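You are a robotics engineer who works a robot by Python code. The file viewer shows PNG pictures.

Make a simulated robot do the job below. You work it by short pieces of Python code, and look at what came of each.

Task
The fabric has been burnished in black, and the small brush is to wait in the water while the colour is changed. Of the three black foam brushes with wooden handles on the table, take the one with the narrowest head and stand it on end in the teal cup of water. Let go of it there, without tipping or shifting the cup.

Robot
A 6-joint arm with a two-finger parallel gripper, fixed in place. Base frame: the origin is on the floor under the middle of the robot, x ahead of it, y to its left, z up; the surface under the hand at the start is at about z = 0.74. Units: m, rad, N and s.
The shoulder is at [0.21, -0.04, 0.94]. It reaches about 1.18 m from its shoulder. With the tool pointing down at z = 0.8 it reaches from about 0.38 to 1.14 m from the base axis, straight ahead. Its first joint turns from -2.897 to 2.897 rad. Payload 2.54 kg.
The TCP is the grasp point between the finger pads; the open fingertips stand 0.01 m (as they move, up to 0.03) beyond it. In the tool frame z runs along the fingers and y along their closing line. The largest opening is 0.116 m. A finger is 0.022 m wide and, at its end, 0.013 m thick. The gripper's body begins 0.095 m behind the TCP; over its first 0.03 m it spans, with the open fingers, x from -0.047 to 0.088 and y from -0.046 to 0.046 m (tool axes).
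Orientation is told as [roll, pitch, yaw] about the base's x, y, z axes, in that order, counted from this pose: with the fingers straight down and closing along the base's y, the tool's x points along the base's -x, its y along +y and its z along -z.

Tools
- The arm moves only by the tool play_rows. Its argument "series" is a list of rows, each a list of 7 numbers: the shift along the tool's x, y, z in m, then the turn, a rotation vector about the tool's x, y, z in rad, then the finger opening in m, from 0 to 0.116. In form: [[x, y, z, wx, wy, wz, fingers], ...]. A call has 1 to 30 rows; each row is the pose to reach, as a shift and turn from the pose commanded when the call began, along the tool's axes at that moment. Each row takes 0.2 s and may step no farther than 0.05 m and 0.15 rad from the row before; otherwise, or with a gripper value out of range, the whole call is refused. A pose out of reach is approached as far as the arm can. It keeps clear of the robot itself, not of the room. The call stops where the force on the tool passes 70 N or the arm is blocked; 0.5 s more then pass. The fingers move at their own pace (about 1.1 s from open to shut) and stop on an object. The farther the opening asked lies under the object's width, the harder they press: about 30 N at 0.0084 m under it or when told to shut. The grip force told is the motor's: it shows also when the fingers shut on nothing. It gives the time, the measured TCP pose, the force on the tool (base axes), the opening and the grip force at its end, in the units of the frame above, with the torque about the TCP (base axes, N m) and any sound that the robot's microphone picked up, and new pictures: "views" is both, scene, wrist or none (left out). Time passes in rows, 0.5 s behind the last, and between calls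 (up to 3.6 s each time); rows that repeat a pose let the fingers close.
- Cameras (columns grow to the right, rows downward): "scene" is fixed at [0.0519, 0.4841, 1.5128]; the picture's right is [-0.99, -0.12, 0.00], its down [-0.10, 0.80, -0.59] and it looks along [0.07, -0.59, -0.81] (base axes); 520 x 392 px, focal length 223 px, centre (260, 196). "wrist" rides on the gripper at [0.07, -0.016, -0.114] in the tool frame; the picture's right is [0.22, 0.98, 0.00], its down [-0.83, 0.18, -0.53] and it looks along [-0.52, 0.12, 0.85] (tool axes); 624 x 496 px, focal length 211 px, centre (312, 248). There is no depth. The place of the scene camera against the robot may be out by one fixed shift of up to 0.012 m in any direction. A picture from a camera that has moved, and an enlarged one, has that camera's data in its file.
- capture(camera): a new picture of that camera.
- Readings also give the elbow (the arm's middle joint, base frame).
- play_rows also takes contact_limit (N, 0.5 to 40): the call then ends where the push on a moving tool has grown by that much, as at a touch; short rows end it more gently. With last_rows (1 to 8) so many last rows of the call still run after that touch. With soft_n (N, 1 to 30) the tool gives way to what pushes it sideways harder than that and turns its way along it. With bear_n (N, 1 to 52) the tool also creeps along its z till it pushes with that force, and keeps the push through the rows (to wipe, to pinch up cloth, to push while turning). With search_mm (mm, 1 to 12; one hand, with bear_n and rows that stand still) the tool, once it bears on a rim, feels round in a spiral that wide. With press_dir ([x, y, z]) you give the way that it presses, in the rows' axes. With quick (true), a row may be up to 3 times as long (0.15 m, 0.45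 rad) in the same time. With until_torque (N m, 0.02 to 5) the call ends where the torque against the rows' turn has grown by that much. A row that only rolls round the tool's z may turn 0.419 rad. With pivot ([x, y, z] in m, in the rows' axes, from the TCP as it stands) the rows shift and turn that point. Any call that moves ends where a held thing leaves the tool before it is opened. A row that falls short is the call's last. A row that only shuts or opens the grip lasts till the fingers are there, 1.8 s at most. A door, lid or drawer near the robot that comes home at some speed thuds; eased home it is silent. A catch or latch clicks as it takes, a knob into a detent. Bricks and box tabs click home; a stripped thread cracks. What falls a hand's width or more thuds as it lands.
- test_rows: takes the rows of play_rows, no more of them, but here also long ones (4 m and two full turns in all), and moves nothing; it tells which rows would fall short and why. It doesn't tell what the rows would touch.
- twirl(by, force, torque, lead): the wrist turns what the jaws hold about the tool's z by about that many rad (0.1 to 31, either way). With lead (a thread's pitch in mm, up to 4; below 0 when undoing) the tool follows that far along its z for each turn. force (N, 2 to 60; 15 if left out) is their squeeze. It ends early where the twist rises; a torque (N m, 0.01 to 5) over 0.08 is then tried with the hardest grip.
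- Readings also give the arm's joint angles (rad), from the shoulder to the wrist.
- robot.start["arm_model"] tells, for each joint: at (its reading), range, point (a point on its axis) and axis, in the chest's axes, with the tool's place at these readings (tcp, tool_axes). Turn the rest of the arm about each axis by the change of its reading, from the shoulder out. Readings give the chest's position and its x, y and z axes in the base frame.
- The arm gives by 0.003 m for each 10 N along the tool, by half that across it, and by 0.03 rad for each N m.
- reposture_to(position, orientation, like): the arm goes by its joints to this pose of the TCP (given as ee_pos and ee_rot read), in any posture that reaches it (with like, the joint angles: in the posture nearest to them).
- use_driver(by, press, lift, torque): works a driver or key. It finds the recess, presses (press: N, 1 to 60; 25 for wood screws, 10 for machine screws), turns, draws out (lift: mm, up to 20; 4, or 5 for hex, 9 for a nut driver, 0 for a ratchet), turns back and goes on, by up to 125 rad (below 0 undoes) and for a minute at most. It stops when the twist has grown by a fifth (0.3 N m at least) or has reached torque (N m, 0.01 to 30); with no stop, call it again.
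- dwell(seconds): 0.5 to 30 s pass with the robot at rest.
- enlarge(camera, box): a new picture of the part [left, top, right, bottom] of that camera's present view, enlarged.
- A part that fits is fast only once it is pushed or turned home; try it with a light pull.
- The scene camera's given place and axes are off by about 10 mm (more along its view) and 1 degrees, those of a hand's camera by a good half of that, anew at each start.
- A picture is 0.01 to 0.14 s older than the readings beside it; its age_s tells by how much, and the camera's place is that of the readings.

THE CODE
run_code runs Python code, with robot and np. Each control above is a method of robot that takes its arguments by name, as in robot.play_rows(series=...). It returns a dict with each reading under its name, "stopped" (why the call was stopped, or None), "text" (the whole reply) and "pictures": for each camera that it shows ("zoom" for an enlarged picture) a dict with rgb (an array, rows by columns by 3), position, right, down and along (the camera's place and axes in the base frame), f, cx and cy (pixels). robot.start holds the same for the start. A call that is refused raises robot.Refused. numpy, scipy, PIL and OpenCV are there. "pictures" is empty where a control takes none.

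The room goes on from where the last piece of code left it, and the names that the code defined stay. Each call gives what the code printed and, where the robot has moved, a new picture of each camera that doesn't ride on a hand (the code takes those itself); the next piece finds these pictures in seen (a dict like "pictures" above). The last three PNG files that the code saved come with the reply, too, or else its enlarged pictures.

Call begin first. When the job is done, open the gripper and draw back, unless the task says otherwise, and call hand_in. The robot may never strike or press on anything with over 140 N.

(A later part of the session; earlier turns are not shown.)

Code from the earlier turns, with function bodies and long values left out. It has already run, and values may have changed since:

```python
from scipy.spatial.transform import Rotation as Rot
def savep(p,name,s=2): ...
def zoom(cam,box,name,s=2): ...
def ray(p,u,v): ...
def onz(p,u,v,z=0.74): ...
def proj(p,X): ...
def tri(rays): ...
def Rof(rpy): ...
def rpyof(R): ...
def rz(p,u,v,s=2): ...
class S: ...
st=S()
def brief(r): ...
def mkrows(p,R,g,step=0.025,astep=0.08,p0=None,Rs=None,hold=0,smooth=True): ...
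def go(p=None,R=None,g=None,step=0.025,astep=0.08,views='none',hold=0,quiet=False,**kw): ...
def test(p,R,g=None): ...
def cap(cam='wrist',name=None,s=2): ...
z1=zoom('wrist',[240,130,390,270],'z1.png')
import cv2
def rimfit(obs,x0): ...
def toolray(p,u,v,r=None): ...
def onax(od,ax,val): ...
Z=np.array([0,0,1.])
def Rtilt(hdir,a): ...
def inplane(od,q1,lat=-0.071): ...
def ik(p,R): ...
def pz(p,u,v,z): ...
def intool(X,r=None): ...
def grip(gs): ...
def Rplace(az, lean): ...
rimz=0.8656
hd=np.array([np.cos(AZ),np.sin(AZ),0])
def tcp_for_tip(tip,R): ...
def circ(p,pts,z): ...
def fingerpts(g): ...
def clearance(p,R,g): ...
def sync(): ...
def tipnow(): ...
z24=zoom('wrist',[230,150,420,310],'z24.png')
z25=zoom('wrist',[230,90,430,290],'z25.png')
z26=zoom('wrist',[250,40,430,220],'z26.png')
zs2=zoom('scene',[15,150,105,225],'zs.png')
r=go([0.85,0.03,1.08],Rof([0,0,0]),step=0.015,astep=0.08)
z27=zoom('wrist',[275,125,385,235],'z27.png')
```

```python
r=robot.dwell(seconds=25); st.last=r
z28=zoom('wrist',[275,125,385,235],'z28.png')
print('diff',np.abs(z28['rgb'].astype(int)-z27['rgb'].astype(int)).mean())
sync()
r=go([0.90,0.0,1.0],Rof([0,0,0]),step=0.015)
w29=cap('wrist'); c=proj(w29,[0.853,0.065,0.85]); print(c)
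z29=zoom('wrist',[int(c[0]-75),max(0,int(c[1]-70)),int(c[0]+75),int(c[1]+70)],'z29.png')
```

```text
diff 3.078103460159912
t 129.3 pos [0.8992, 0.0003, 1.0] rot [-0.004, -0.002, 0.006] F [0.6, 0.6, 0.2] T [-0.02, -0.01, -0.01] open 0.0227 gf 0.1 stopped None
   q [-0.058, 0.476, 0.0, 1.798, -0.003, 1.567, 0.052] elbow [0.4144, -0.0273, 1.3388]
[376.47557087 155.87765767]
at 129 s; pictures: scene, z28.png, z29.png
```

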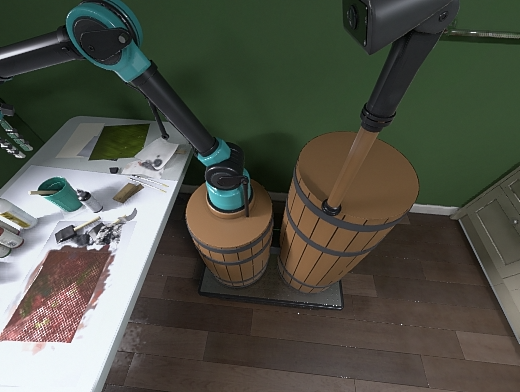

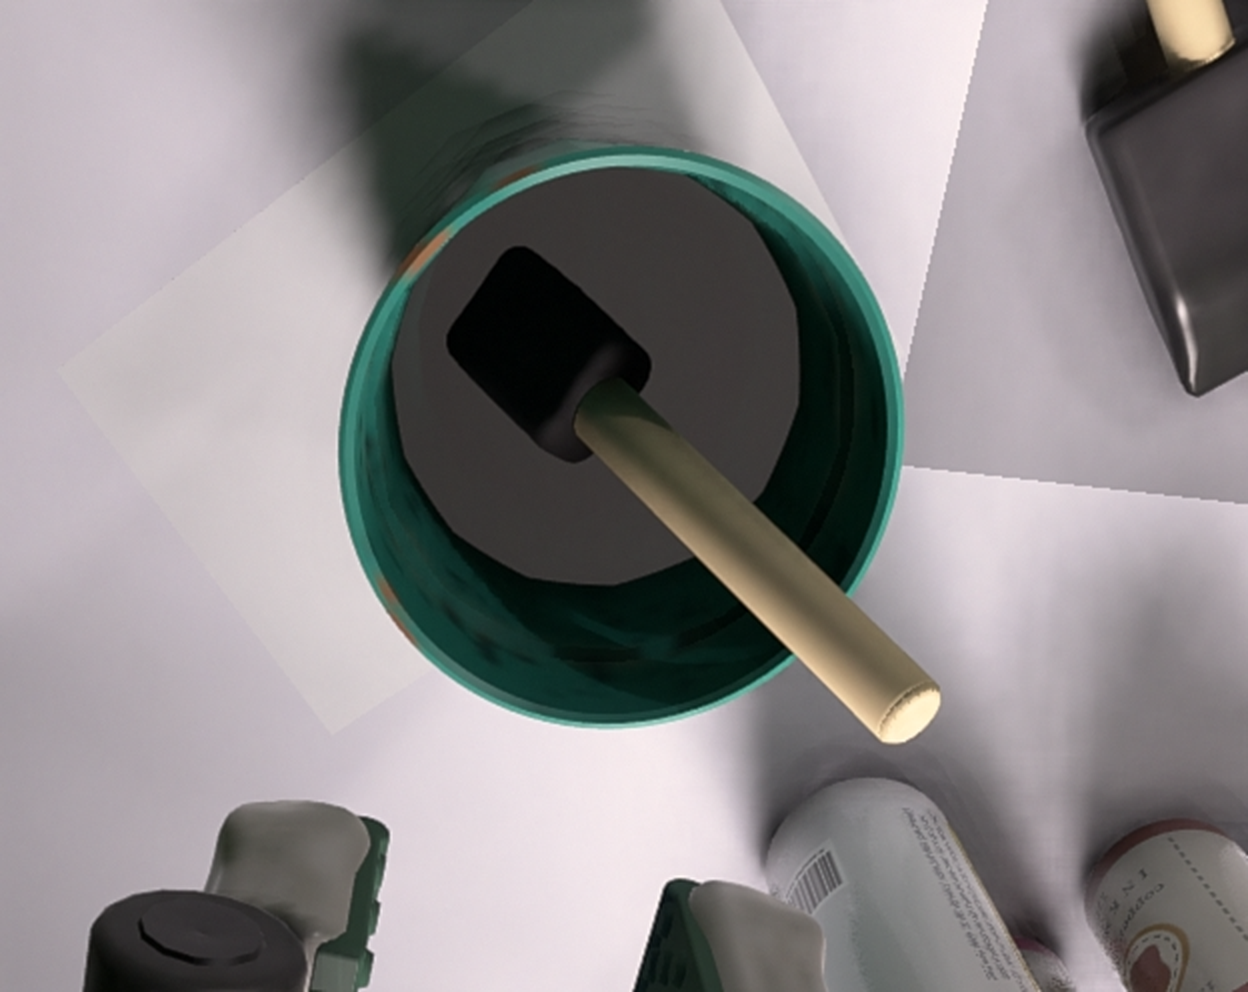

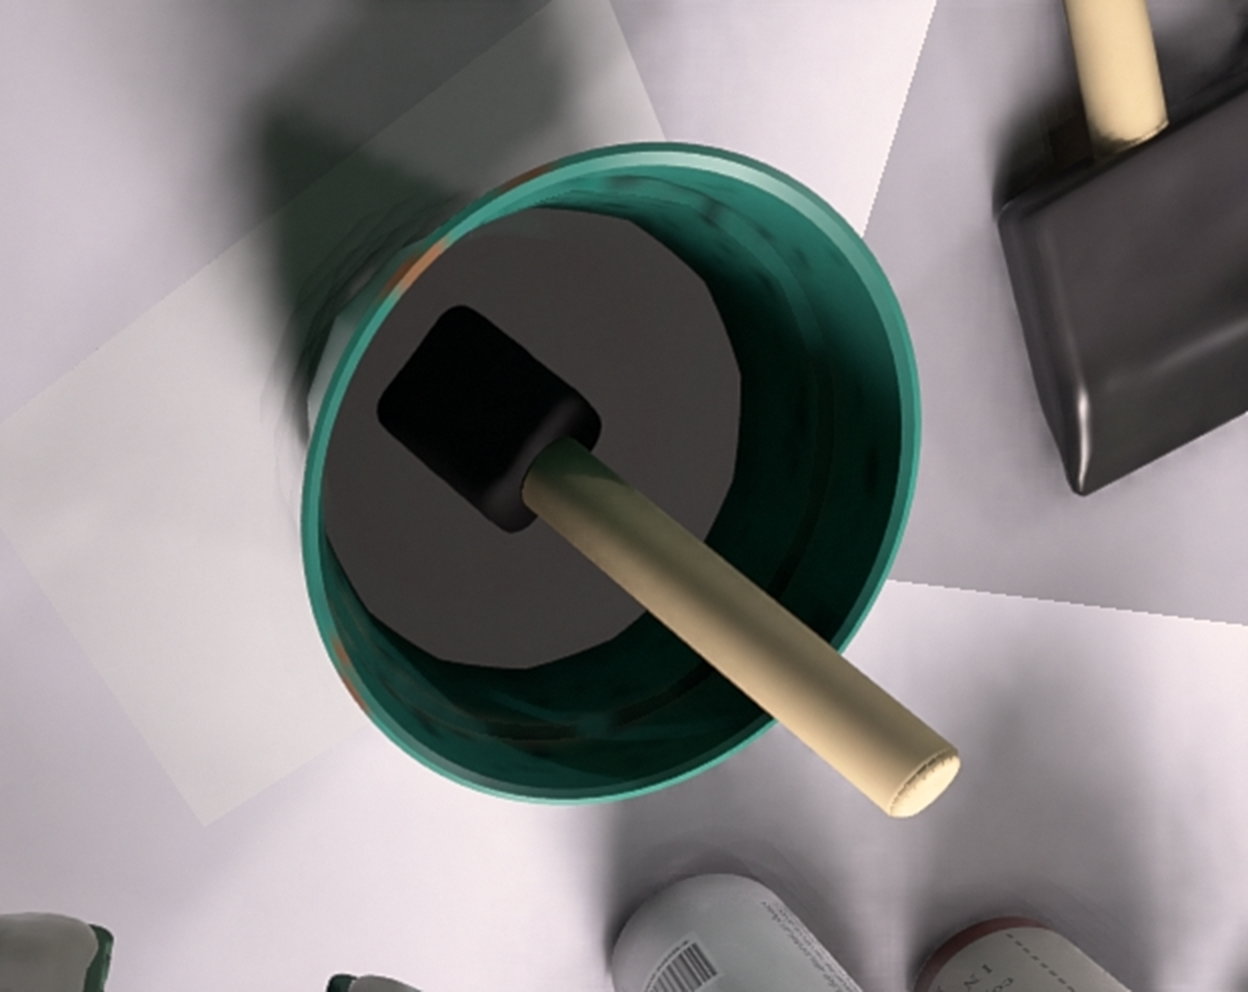

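```python
Eend,res=tri([rz(z28,910,713),rz(z29,925,783),rz(z26,486,798),rz(z25,541,690)]); print(Eend,res)
Eend2,res=tri([rz(z28,910,713),rz(z29,925,783)]); print(Eend2,res)
Bb,res=tri([rz(z28,604,407),rz(z29,553,470)]); print(Bb,res)
print('wl',tri([rz(z28,519,246),rz(z29,460,305)]),tri([rz(z28,447,341),rz(z29,377,411)]))
print('water vertex',tri([rz(z28,613,586),rz(z29,527,669)]),tri([rz(z28,797,308),rz(z29,706,278)]),tri([rz(z28,799,381),rz(z29,741,374)]))
d=Eend2-Bb; print(np.linalg.norm(d),np.degrees(np.arccos(d[2]/np.linalg.norm(d))))
def plane(p,a,b):
    o,d1=rz(p,*a);_,d2=rz(p,*b); n=np.cross(d1,d2); return n/np.linalg.norm(n)
ns=[plane(z28,(910,713),(604,407)),plane(z29,(925,783),(553,470)),plane(z26,(486,798),(566,398)),plane(zs2,(203,447),(470,444))]
u,s,vt=np.linalg.svd(np.array(ns)); dd=vt[-1]*np.sign(vt[-1][2]); print(s,dd,np.degrees(np.arccos(dd[2])))
print('tip',Eend-dd*0.138)
print(circ(z28,[(339,450),(620,146),(904,420),(610,729),(420,235),(810,220),(420,655)],rimz), circ(z1,[(720,92),(499,330),(710,546),(941,305),(560,168),(880,160),(870,480),(560,485)],rimz))
```

```text
[0.87418018 0.11043782 0.8954204 ] [np.float64(0.0038348495132317978), np.float64(0.0020702275361609112), np.float64(0.003181722463801074), np.float64(0.002436554885773209)]
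[0.87708525 0.11015072 0.89461884] [np.float64(0.0014164885455224545), np.float64(0.001416488545522461)]
[0.853131   0.05594834 0.83457042] [np.float64(0.0010043951090325626), np.float64(0.0010043951090324297)]
wl (array([0.83325177, 0.03613866, 0.81326636]), [np.float64(0.0008395190363086426), np.float64(0.0008395190363085661)]) (array([0.85235264, 0.02676232, 0.81289224]), [np.float64(0.0006305755966493284), np.float64(0.000630575596649246)])
water vertex (array([0.88988158, 0.0686711 , 0.81490874]), [np.float64(0.0011658368494837932), np.float64(0.0011658368494840087)]) (array([0.82504576, 0.07713387, 0.83644711]), [np.float64(0.009503210193621879), np.float64(0.009503210193621959)]) (array([0.83582143, 0.08208076, 0.84601431]), [np.float64(0.006750681450550559), np.float64(0.0067506814505507926)])
0.08436537847961026 44.6211961697016
[1.79595475 0.88004518 0.00818579] [0.26498043 0.61475197 0.74287643] 42.02297716128436
tip [0.83761288 0.02560205 0.79290345]
(array([0.8558, 0.0574, 0.0474]), array([-0.0005,  0.0001,  0.0003, -0.    ,  0.0005, -0.0006,  0.0001])) (array([0.8541, 0.0585, 0.0473]), array([ 0.0002, -0.0002, -0.0002,  0.0001,  0.0001, -0.0004,  0.0001,
        0.0002]))
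at 129 s; pictures: none, as the robot has not moved
```

```python
az2=np.arctan2(dd[1],dd[0]); print(np.degrees(az2))
Rv=Rof([0,0,az2]); hd2=np.array([np.cos(az2),np.sin(az2),0])
sync()
Ph=Eend-Rv@np.array([-0.0045-0.003,0.003,0.028+0.025])
print(Ph,ik(Ph,Rv),test(Ph,Rv))
r=go([Ph[0],Ph[1],1.0],Rv,g=0.028,step=0.012,astep=0.08)
sync()
r=go(Ph,Rv,step=0.006)
w30=cap('wrist','w30.png'); z30=zoom('wrist',[235,110,415,280],'z30.png')
zs3=zoom('scene',[15,150,105,225],'zs.png')
```

```text
66.682202992944
[0.87396642 0.1023629  0.9484204 ] {'W': array([0.874, 0.102, 1.193]), 'Wb': array([0.776, 0.081, 1.193]), 'E': array([0.415, 0.004, 1.333]), 'rod': array([ 0.469, -0.057,  1.007])} every row is in reach
t 133.0 pos [0.8754, 0.1036, 1.0018] rot [-0.001, -0.001, 1.16] F [0.1, 0.5, 0.6] T [-0.01, 0.0, 0.01] open 0.0277 gf 0.1 stopped None
   q [-0.213, 0.454, 0.0, 1.808, -0.002, 1.569, -0.948] elbow [0.4003, 0.0021, 1.3414]
t 135.7 pos [0.8732, 0.102, 0.9472] rot [-0.001, -0.001, 1.16] F [-0.6, -0.2, 0.6] T [0.02, 0.02, -0.01] open 0.0277 gf 0.1 stopped None
   q [-0.211, 0.483, 0.0, 1.936, -0.002, 1.569, -0.949] elbow [0.4128, 0.0033, 1.3358]
at 136 s; pictures: scene, w30.png, z30.png, zs.png
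```

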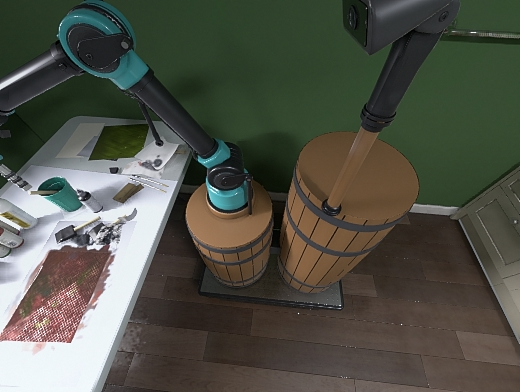

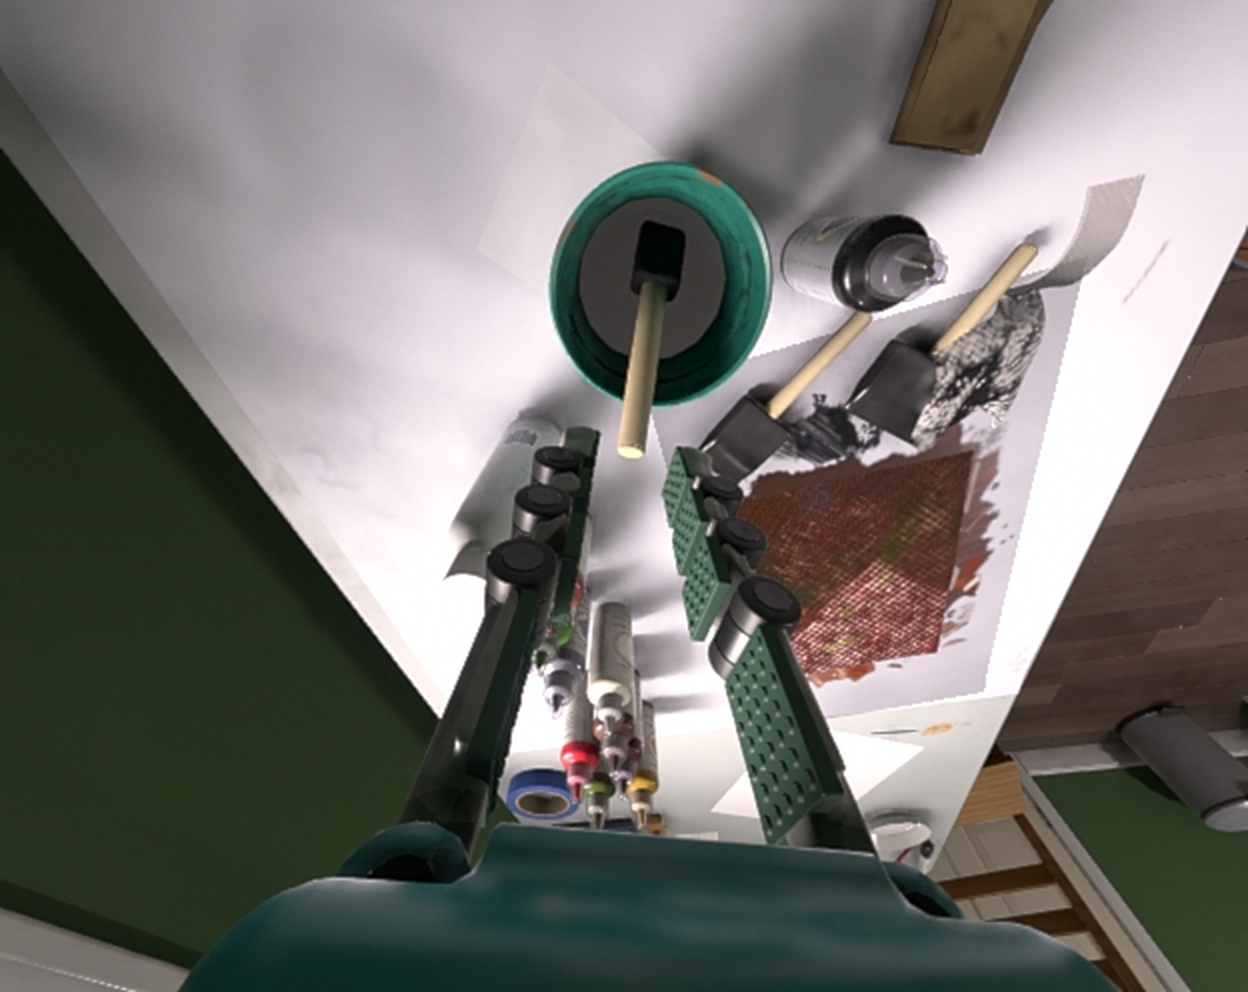

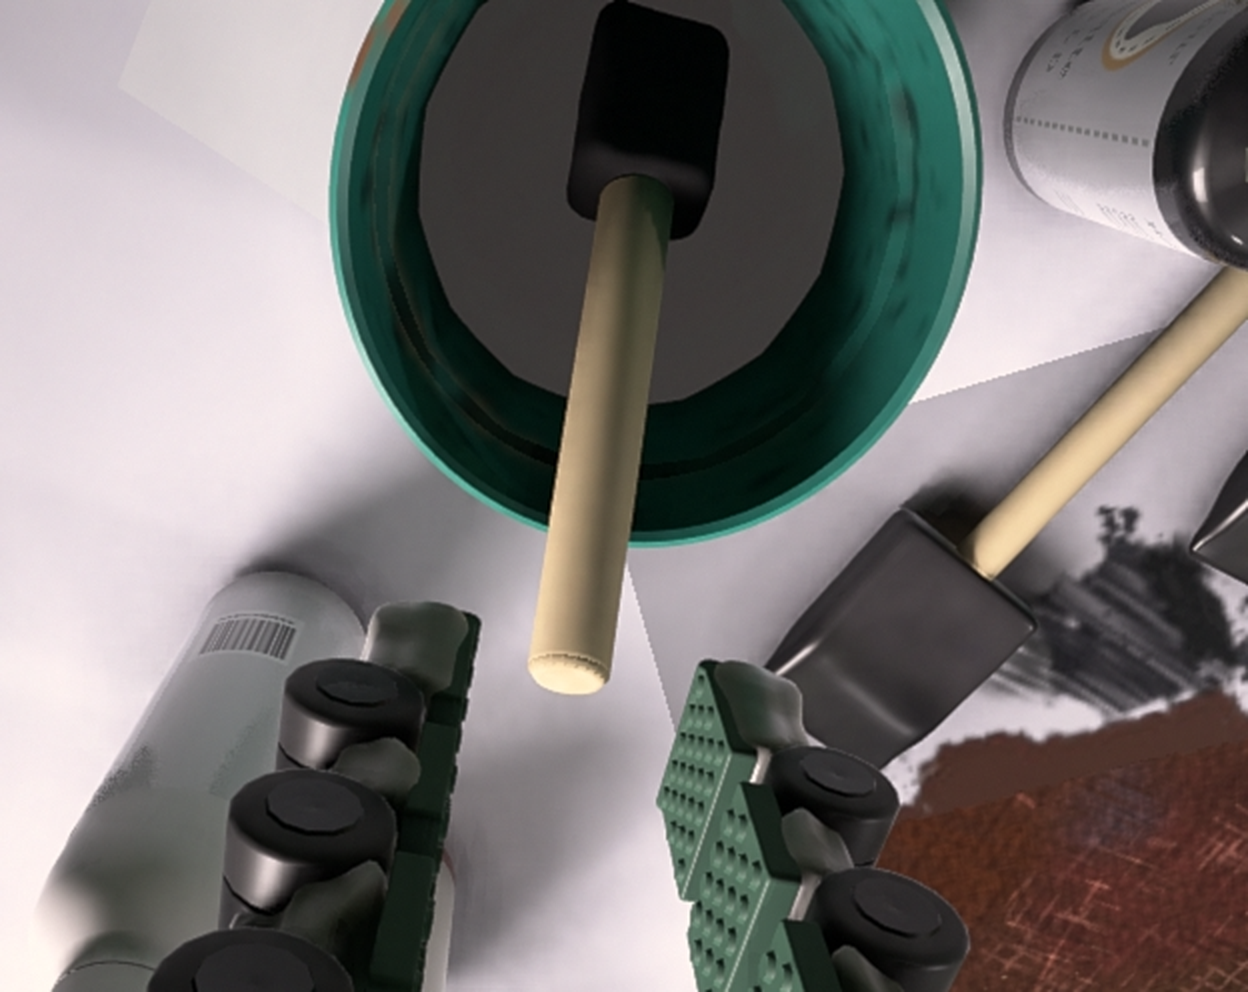

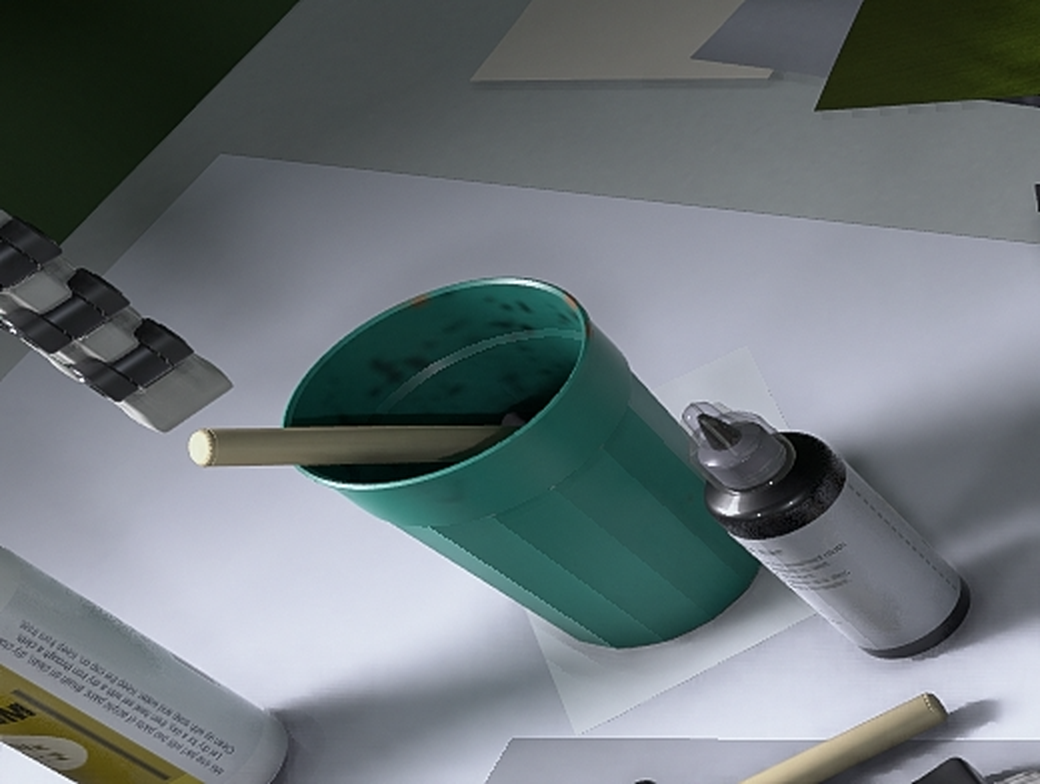

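```python
E30,res=tri([rz(z30,570,673),rz(z24,527,715),rz(z25,541,690),rz(z26,486,798)]); print(E30,res,intool(E30))
B30=pz(z30,636,200,E30[2]-0.086*np.cos(np.radians(42))); print(B30,intool(B30),np.linalg.norm(B30-E30))
c30=circ(w30,[(549,285),(665,160),(773,280),(660,406),(580,200),(745,200),(740,365),(580,365)],0.867); print(c30)
ns=[plane(z28,(910,713),(604,407)),plane(z29,(925,783),(553,470)),plane(z30,(570,673),(636,200)),plane(zs3,(203,447),(470,444))]
u,s,vt=np.linalg.svd(np.array(ns)); dd=vt[-1]*np.sign(vt[-1][2]); print(s,dd,np.degrees(np.arccos(dd[2])),np.degrees(np.arctan2(dd[1],dd[0])))
```

```text
[0.87207131 0.11209178 0.89440691] [np.float64(0.0006750390905160763), np.float64(0.0007901412315892309), np.float64(0.0012262749490488541), np.float64(0.0006185062298412435)] [-0.0087  0.0051  0.0528]
[0.85042646 0.05821836 0.83049646] [0.0494 0.0035 0.1167] 0.08634460542039386
(array([0.8499, 0.0582, 0.046 ]), array([ 0.0006, -0.0002,  0.0002,  0.0007,  0.0006, -0.0006,  0.0001,
       -0.0014]))
[1.78522048 0.90160571 0.00974453] [0.26390824 0.61425581 0.7436681 ] 41.955174000711175 66.74975412937015
at 136 s; pictures: none, as the robot has not moved
```

```python
sync()
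Pq=E30-st.R@np.array([-0.0087,0.0038,0.019])
print(Pq)
r=go(Pq,step=0.003,contact_limit=2)
print(intool(E30))
w31=cap('wrist'); z31=zoom('wrist',[245,70,415,290],'z31.png')
zs4=zoom('scene',[15,150,105,225],'zs.png')
```

```text
[0.87205589 0.10258827 0.913402  ]
t 138.8 pos [0.8715, 0.1024, 0.9136] rot [0.004, 0.002, 1.166] F [-0.1, 0.0, 0.5] T [0.0, 0.01, 0.0] open 0.0277 gf 0.1 stopped None
   q [-0.211, 0.515, 0.0, 2.009, 0.0, 1.576, -0.955] elbow [0.4249, 0.0041, 1.3269]
[-0.0092  0.0032  0.0192]
at 139 s; pictures: scene, z31.png, zs.png
```

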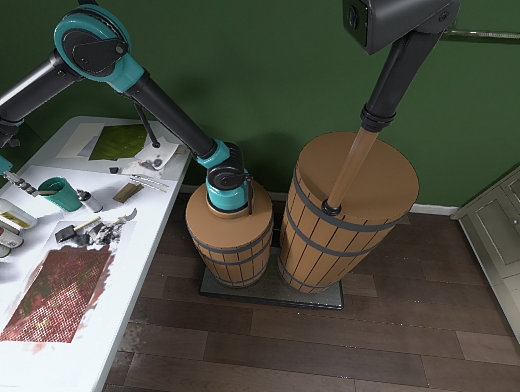

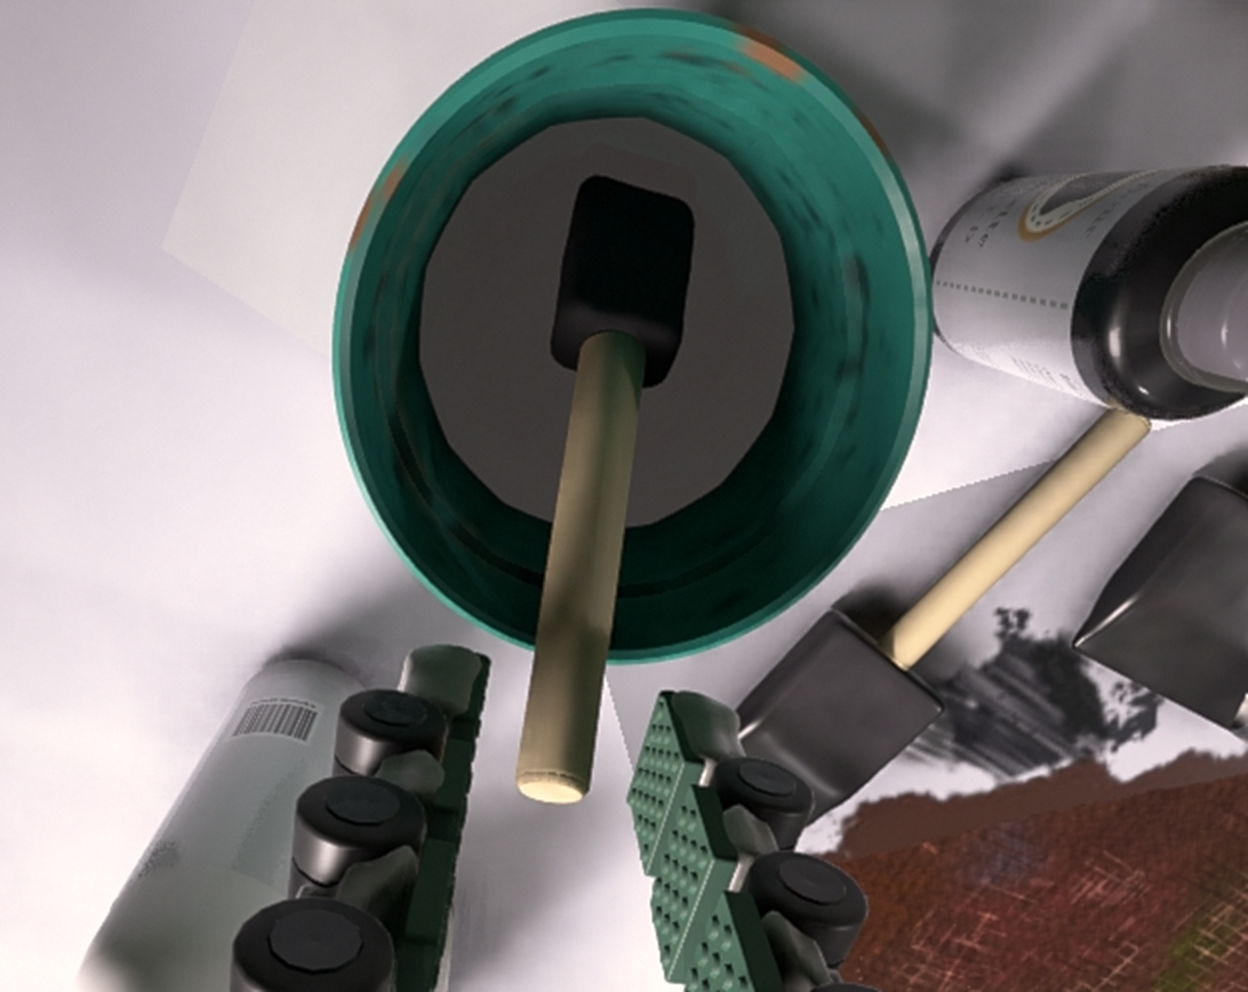

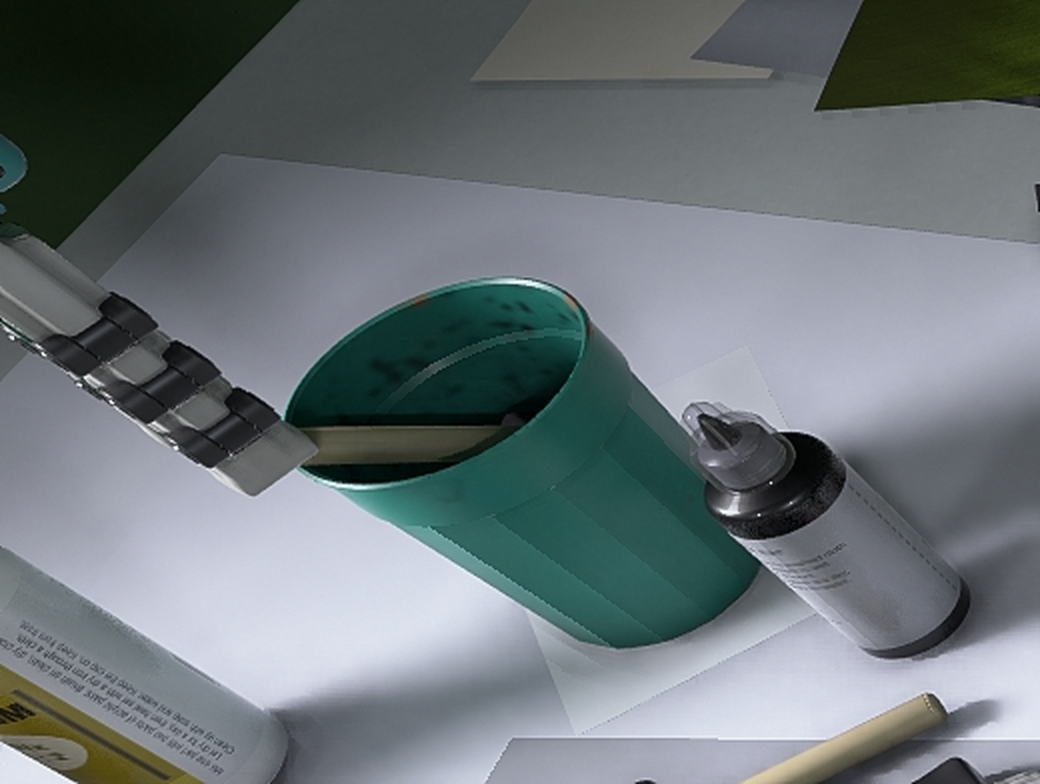

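```python
r=grip([0.022,0.017,0.013,0.008,0.008,0.008])
print(r['text'])
w32=cap('wrist'); z32=zoom('wrist',[245,70,415,290],'z32.png')
zs5=zoom('scene',[15,150,105,225],'zs.png')
```

```text
t 141.0 pos [0.871, 0.1024, 0.9135] rot [0.003, 0.002, 1.166] F [0.1, -0.6, 1.2] T [0.02, -0.01, -0.01] open 0.0128 gf 13.0 stopped None
   q [-0.213, 0.513, 0.0, 2.011, 0.0, 1.574, -0.955] elbow [0.4249, 0.0041, 1.3269]
time: 141.0
ee_pos: [0.871, 0.1024, 0.9135]
ee_rot: [0.003, 0.002, 1.166]
ft_force: [0.1, -0.6, 1.2]
mean force: [0.01, -0.16, 0.21]
wrist_torque: [0.02, -0.01, -0.01]
opening: 0.0128
gripper_force: 13.0
joint angles: [-0.213, 0.513, 0.0, 2.011, 0.0, 1.574, -0.955]
elbow: [0.4249, 0.0041, 1.3269]
joints allow a turn about the tool's z of: [3.84, -1.92]
chest position: [0.2113, 0.0002, 0.9389]
chest axes: [[1.0, 0.0, -0.001], [0.0, 1.0, -0.0002], [0.001, 0.0002, 1.0]]
at 141 s; pictures: scene, z32.png, zs.png
```

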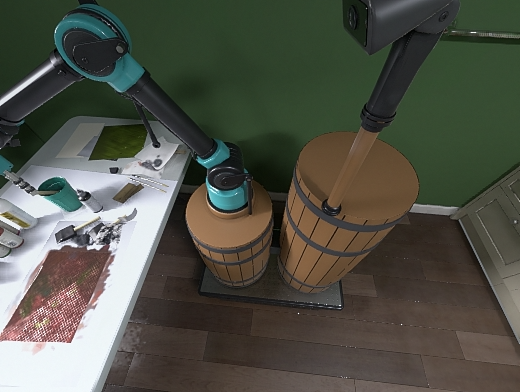

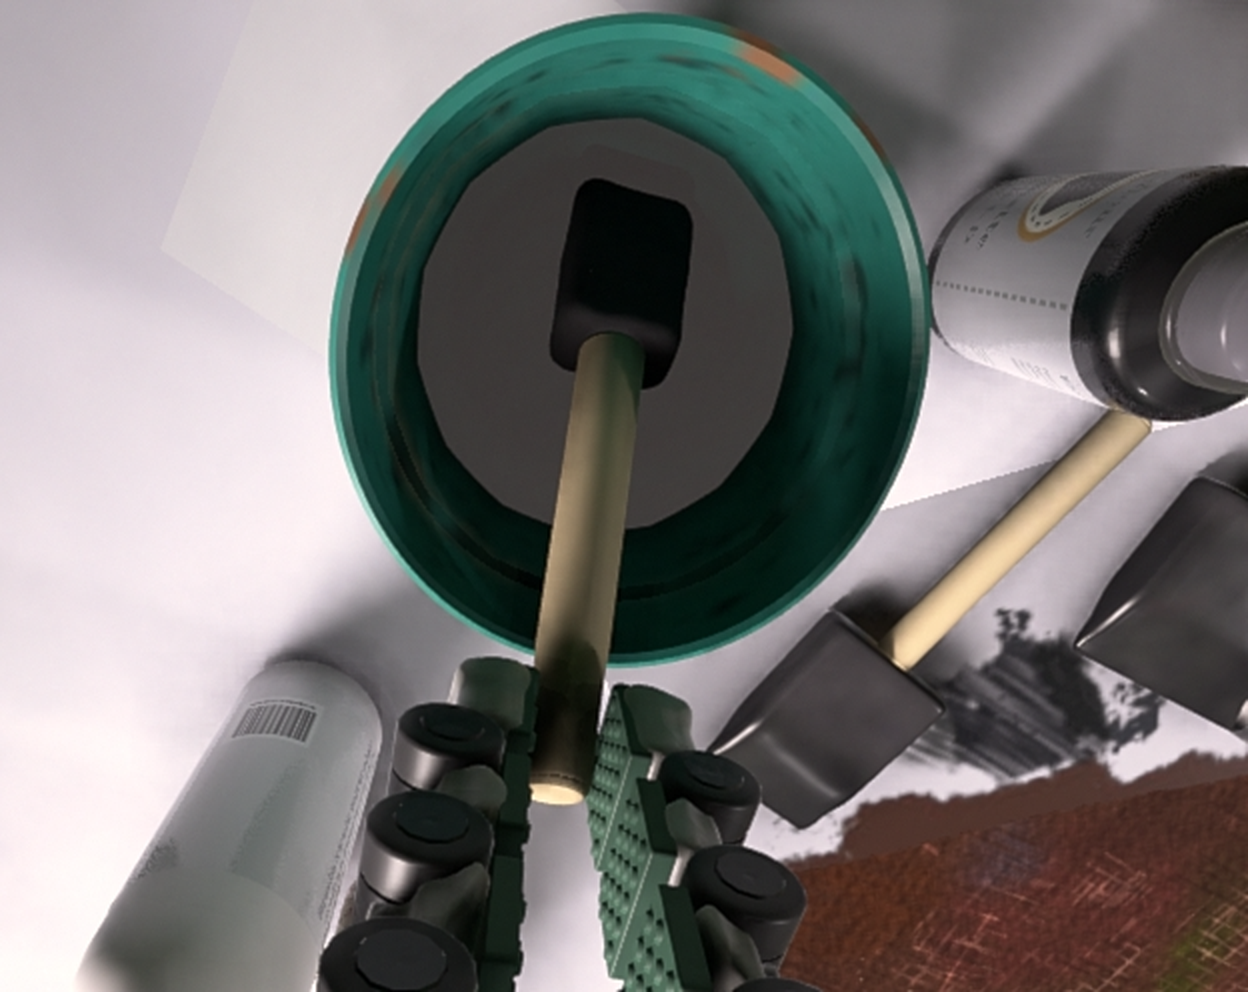

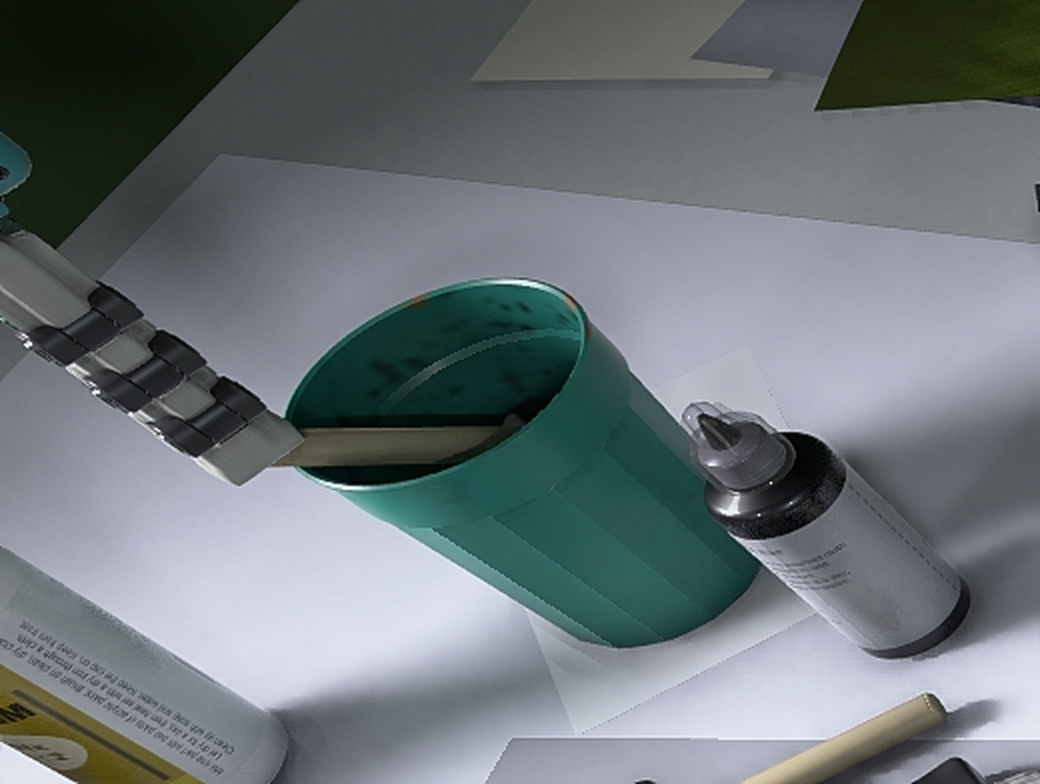

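```python
sync()
p_g=st.p.copy(); R_g=st.R.copy(); E_g=E30.copy()
nrm=np.cross(Z,hd2)   # turning about -nrm makes the brush steeper
def pose_for(dth,dr,dz):
    Q=Rot.from_rotvec(-nrm*np.radians(dth)).as_matrix()
    return E_g+hd2*dr+Z*dz+Q@(p_g-E_g),Q@R_g
def state():
    Rm=Rof(st.last['ee_rot']); pm=np.array(st.last['ee_pos']); Q=Rm@R_g.T
    E=pm+Q@(E_g-p_g); a=Q@dd; T=E-0.138*a; T0=E_g-0.138*dd
    C=E_g-0.031*dd; up=np.cross(a,nrm); up*=np.sign(up[2])
    print('lean',np.degrees(np.arccos(a[2])).round(1),'dE',((E-E_g)@hd2).round(4),(E-E_g)[2].round(4),'side',((E-E_g)@nrm).round(4),'dTip',((T-T0)@hd2).round(4),(T-T0)[2].round(4),'side',((T-T0)@nrm).round(4),'wall gap',((T-T0)@hd2+0.12*(T-T0)[2]).round(4),'rim gap',((E-C)@up).round(4))
pp,RR=pose_for(2.5,-0.003,0.001); print((RR@R_g.T@dd))
r=go(pp,RR,step=0.001,astep=0.01); state()
w33=cap('wrist'); z33=zoom('wrist',[245,70,415,290],'z33.png')
zs6=zoom('scene',[15,150,105,225],'zs.png')
```

```text
[0.25081628 0.58388257 0.77212197]
t 142.8 pos [0.8697, 0.0988, 0.9136] rot [-0.001, -0.04, 1.167] F [-0.5, -0.1, 0.2] T [0.0, 0.02, -0.02] open 0.0128 gf 12.4 stopped None
   q [-0.194, 0.496, 0.0, 2.019, 0.033, 1.548, -0.972] elbow [0.419, 0.0014, 1.3356]
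lean 39.5 dE -0.003 0.0005 side -0.0003 dTip 0.0014 -0.0033 side -0.0008 wall gap 0.001 rim gap 0.0014
at 143 s; pictures: scene, z33.png, zs.png
```

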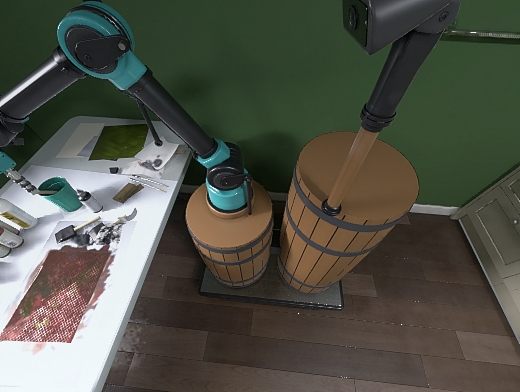

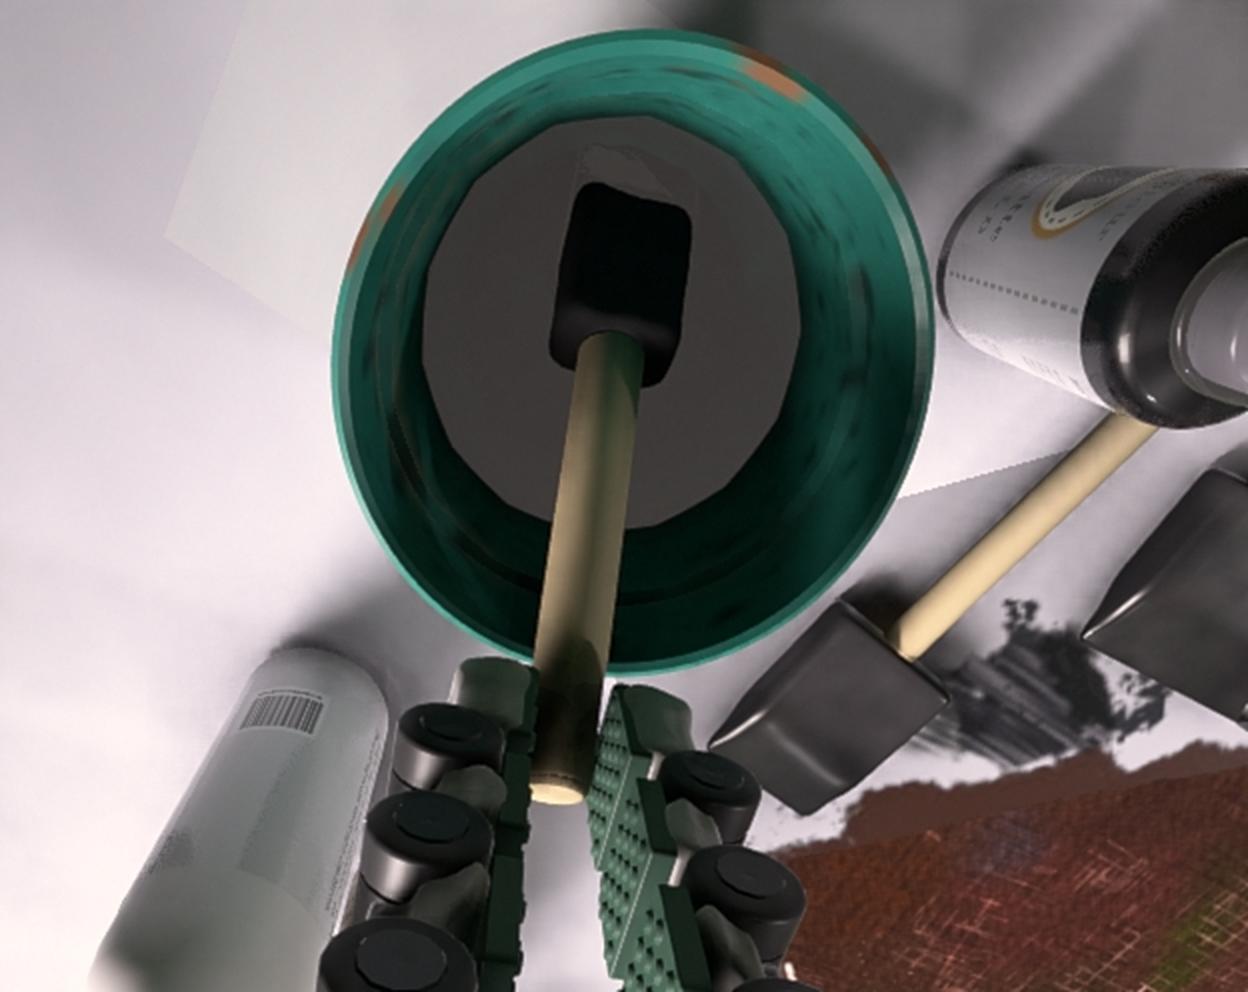

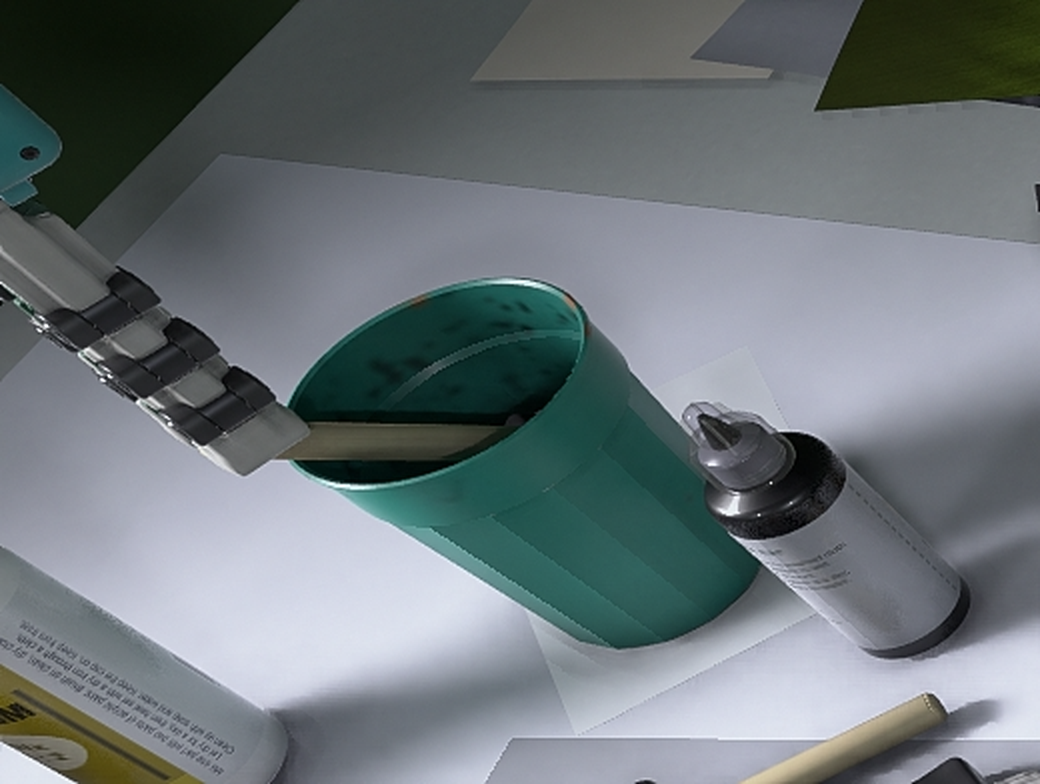

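```python
sync()
pp,RR=pose_for(4.2,-0.0063,-0.0035)
r=go(pp,RR,step=0.0008,astep=0.01); state()
w34=cap('wrist'); z34=zoom('wrist',[245,70,415,290],'z34.png')
zs7=zoom('scene',[15,150,105,225],'zs.png')
def cupshift(a,b,box=(200,130,380,330)):
    # shift of the cup's right-hand part between two equal scene zooms, in px
    A=cv2.cvtColor(a['rgb'],cv2.COLOR_RGB2GRAY).astype(np.float32); B=cv2.cvtColor(b['rgb'],cv2.COLOR_RGB2GRAY).astype(np.float32)
    out=[]
    for (x0,y0,x1,y1) in [(235,130,315,190),(275,290,345,335)]:
        M=np.eye(2,3,dtype=np.float32)
        _,M=cv2.findTransformECC(A[y0:y1,x0:x1]/A[y0:y1,x0:x1].mean(),B[y0:y1,x0:x1]/B[y0:y1,x0:x1].mean(),M,cv2.MOTION_TRANSLATION,(3,100,1e-6),None,3)
        out.append(M[:,2].round(2))
    return out
for n,zz in dict(zs4=zs4,zs5=zs5,zs6=zs6,zs7=zs7).items(): print(n,cupshift(zs2,zz))
```

```text
t 145.1 pos [0.8697, 0.0939, 0.9096] rot [0.008, -0.065, 1.166] F [-0.3, -0.6, 0.0] T [0.03, 0.01, 0.0] open 0.0128 gf 12.8 stopped None
   q [-0.18, 0.492, 0.0, 2.035, 0.059, 1.541, -0.988] elbow [0.415, -0.0048, 1.3325]
lean 38.1 dE -0.0071 -0.0032 side -0.0021 dTip 0.0 -0.0092 side -0.0015 wall gap -0.0011 rim gap 0.0015
zs4 [array([-0.05, -0.01], dtype=float32), array([0.01, 0.  ], dtype=float32)]
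zs5 [array([-0.38,  0.23], dtype=float32), array([ 0.31, -0.2 ], dtype=float32)]
zs6 [array([-0.47,  0.12], dtype=float32), array([0.08, 0.11], dtype=float32)]
zs7 [array([-0.23,  0.03], dtype=float32), array([0.03, 0.12], dtype=float32)]
at 145 s; pictures: scene, z34.png, zs.png
```

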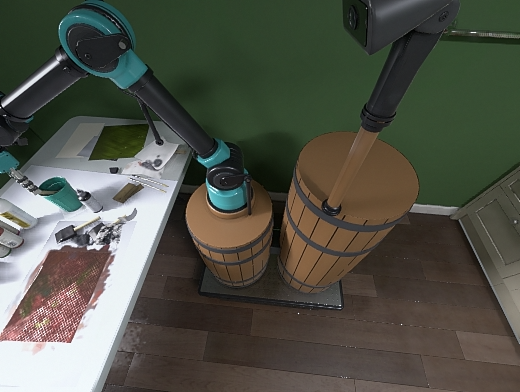

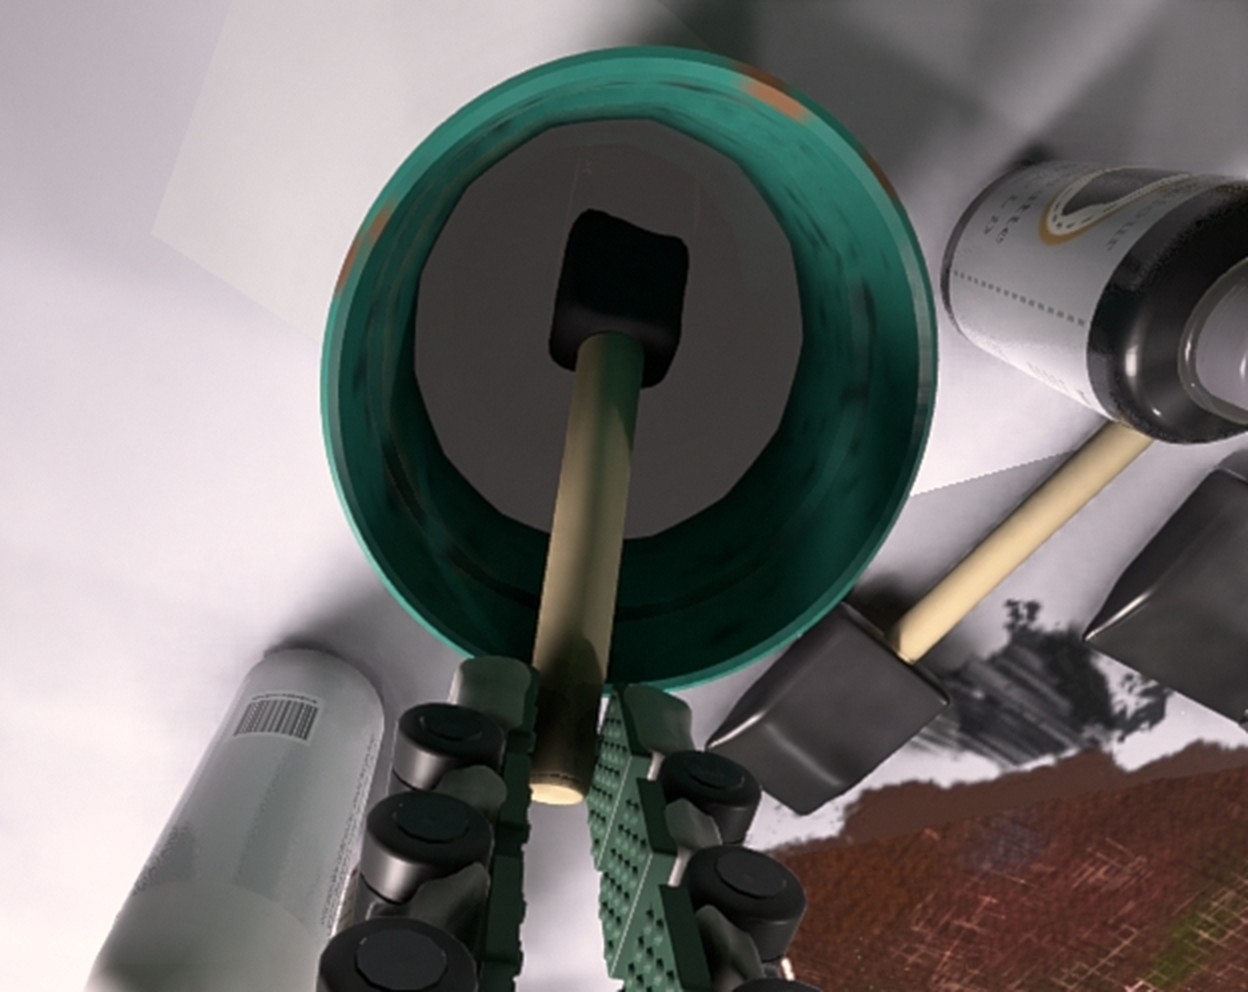

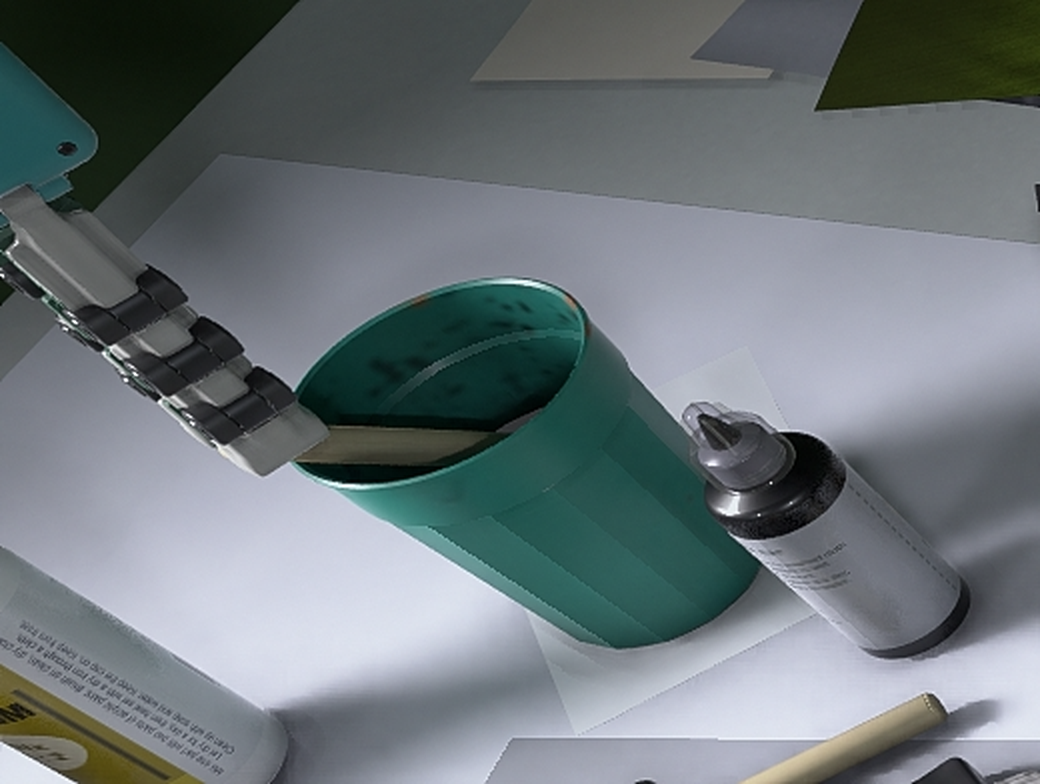

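```python
r=go(st.p+hd2*0.0008); state()
r=grip([0.0112,0.0112,0.0145,0.0145,0.018,0.022,0.022,0.022])
w35=cap('wrist'); z35=zoom('wrist',[245,70,415,290],'z35.png')
r=go(st.p+Z*0.035,step=0.004)
r=robot.dwell(seconds=3); st.last=r
w36=cap('wrist'); z36=zoom('wrist',[245,70,415,290],'z36.png')
zs8=zoom('scene',[15,150,105,225],'zs.png'); print(cupshift(zs2,zs8))
```

```text
t 145.4 pos [0.8697, 0.0939, 0.9096] rot [0.008, -0.065, 1.166] F [0.2, 1.1, 0.9] T [0.03, -0.01, 0.0] open 0.0128 gf 12.5 stopped None
   q [-0.18, 0.492, 0.0, 2.035, 0.059, 1.541, -0.988] elbow [0.415, -0.0048, 1.3325]
lean 38.1 dE -0.0071 -0.0032 side -0.0021 dTip 0.0 -0.0092 side -0.0015 wall gap -0.0011 rim gap 0.0015
t 147.4 pos [0.8687, 0.0959, 0.9095] rot [0.01, -0.074, 1.164] F [0.0, -0.5, -0.3] T [-0.02, -0.02, 0.01] open 0.0225 gf 0.1 stopped None
   q [-0.178, 0.492, 0.0, 2.035, 0.066, 1.538, -0.99] elbow [0.4188, -0.0037, 1.3327]
t 149.9 pos [0.8688, 0.0958, 0.9439] rot [0.01, -0.074, 1.164] F [0.0, 0.1, -0.8] T [0.01, 0.0, 0.0] open 0.0225 gf 0.1 stopped None
   q [-0.178, 0.459, 0.0, 1.957, 0.066, 1.538, -0.988] elbow [0.4034, -0.0075, 1.3398]
[array([ 0.08, -0.07], dtype=float32), array([ 0.52, -0.23], dtype=float32)]
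at 153 s; pictures: scene, z35.png, z36.png, zs.png
```

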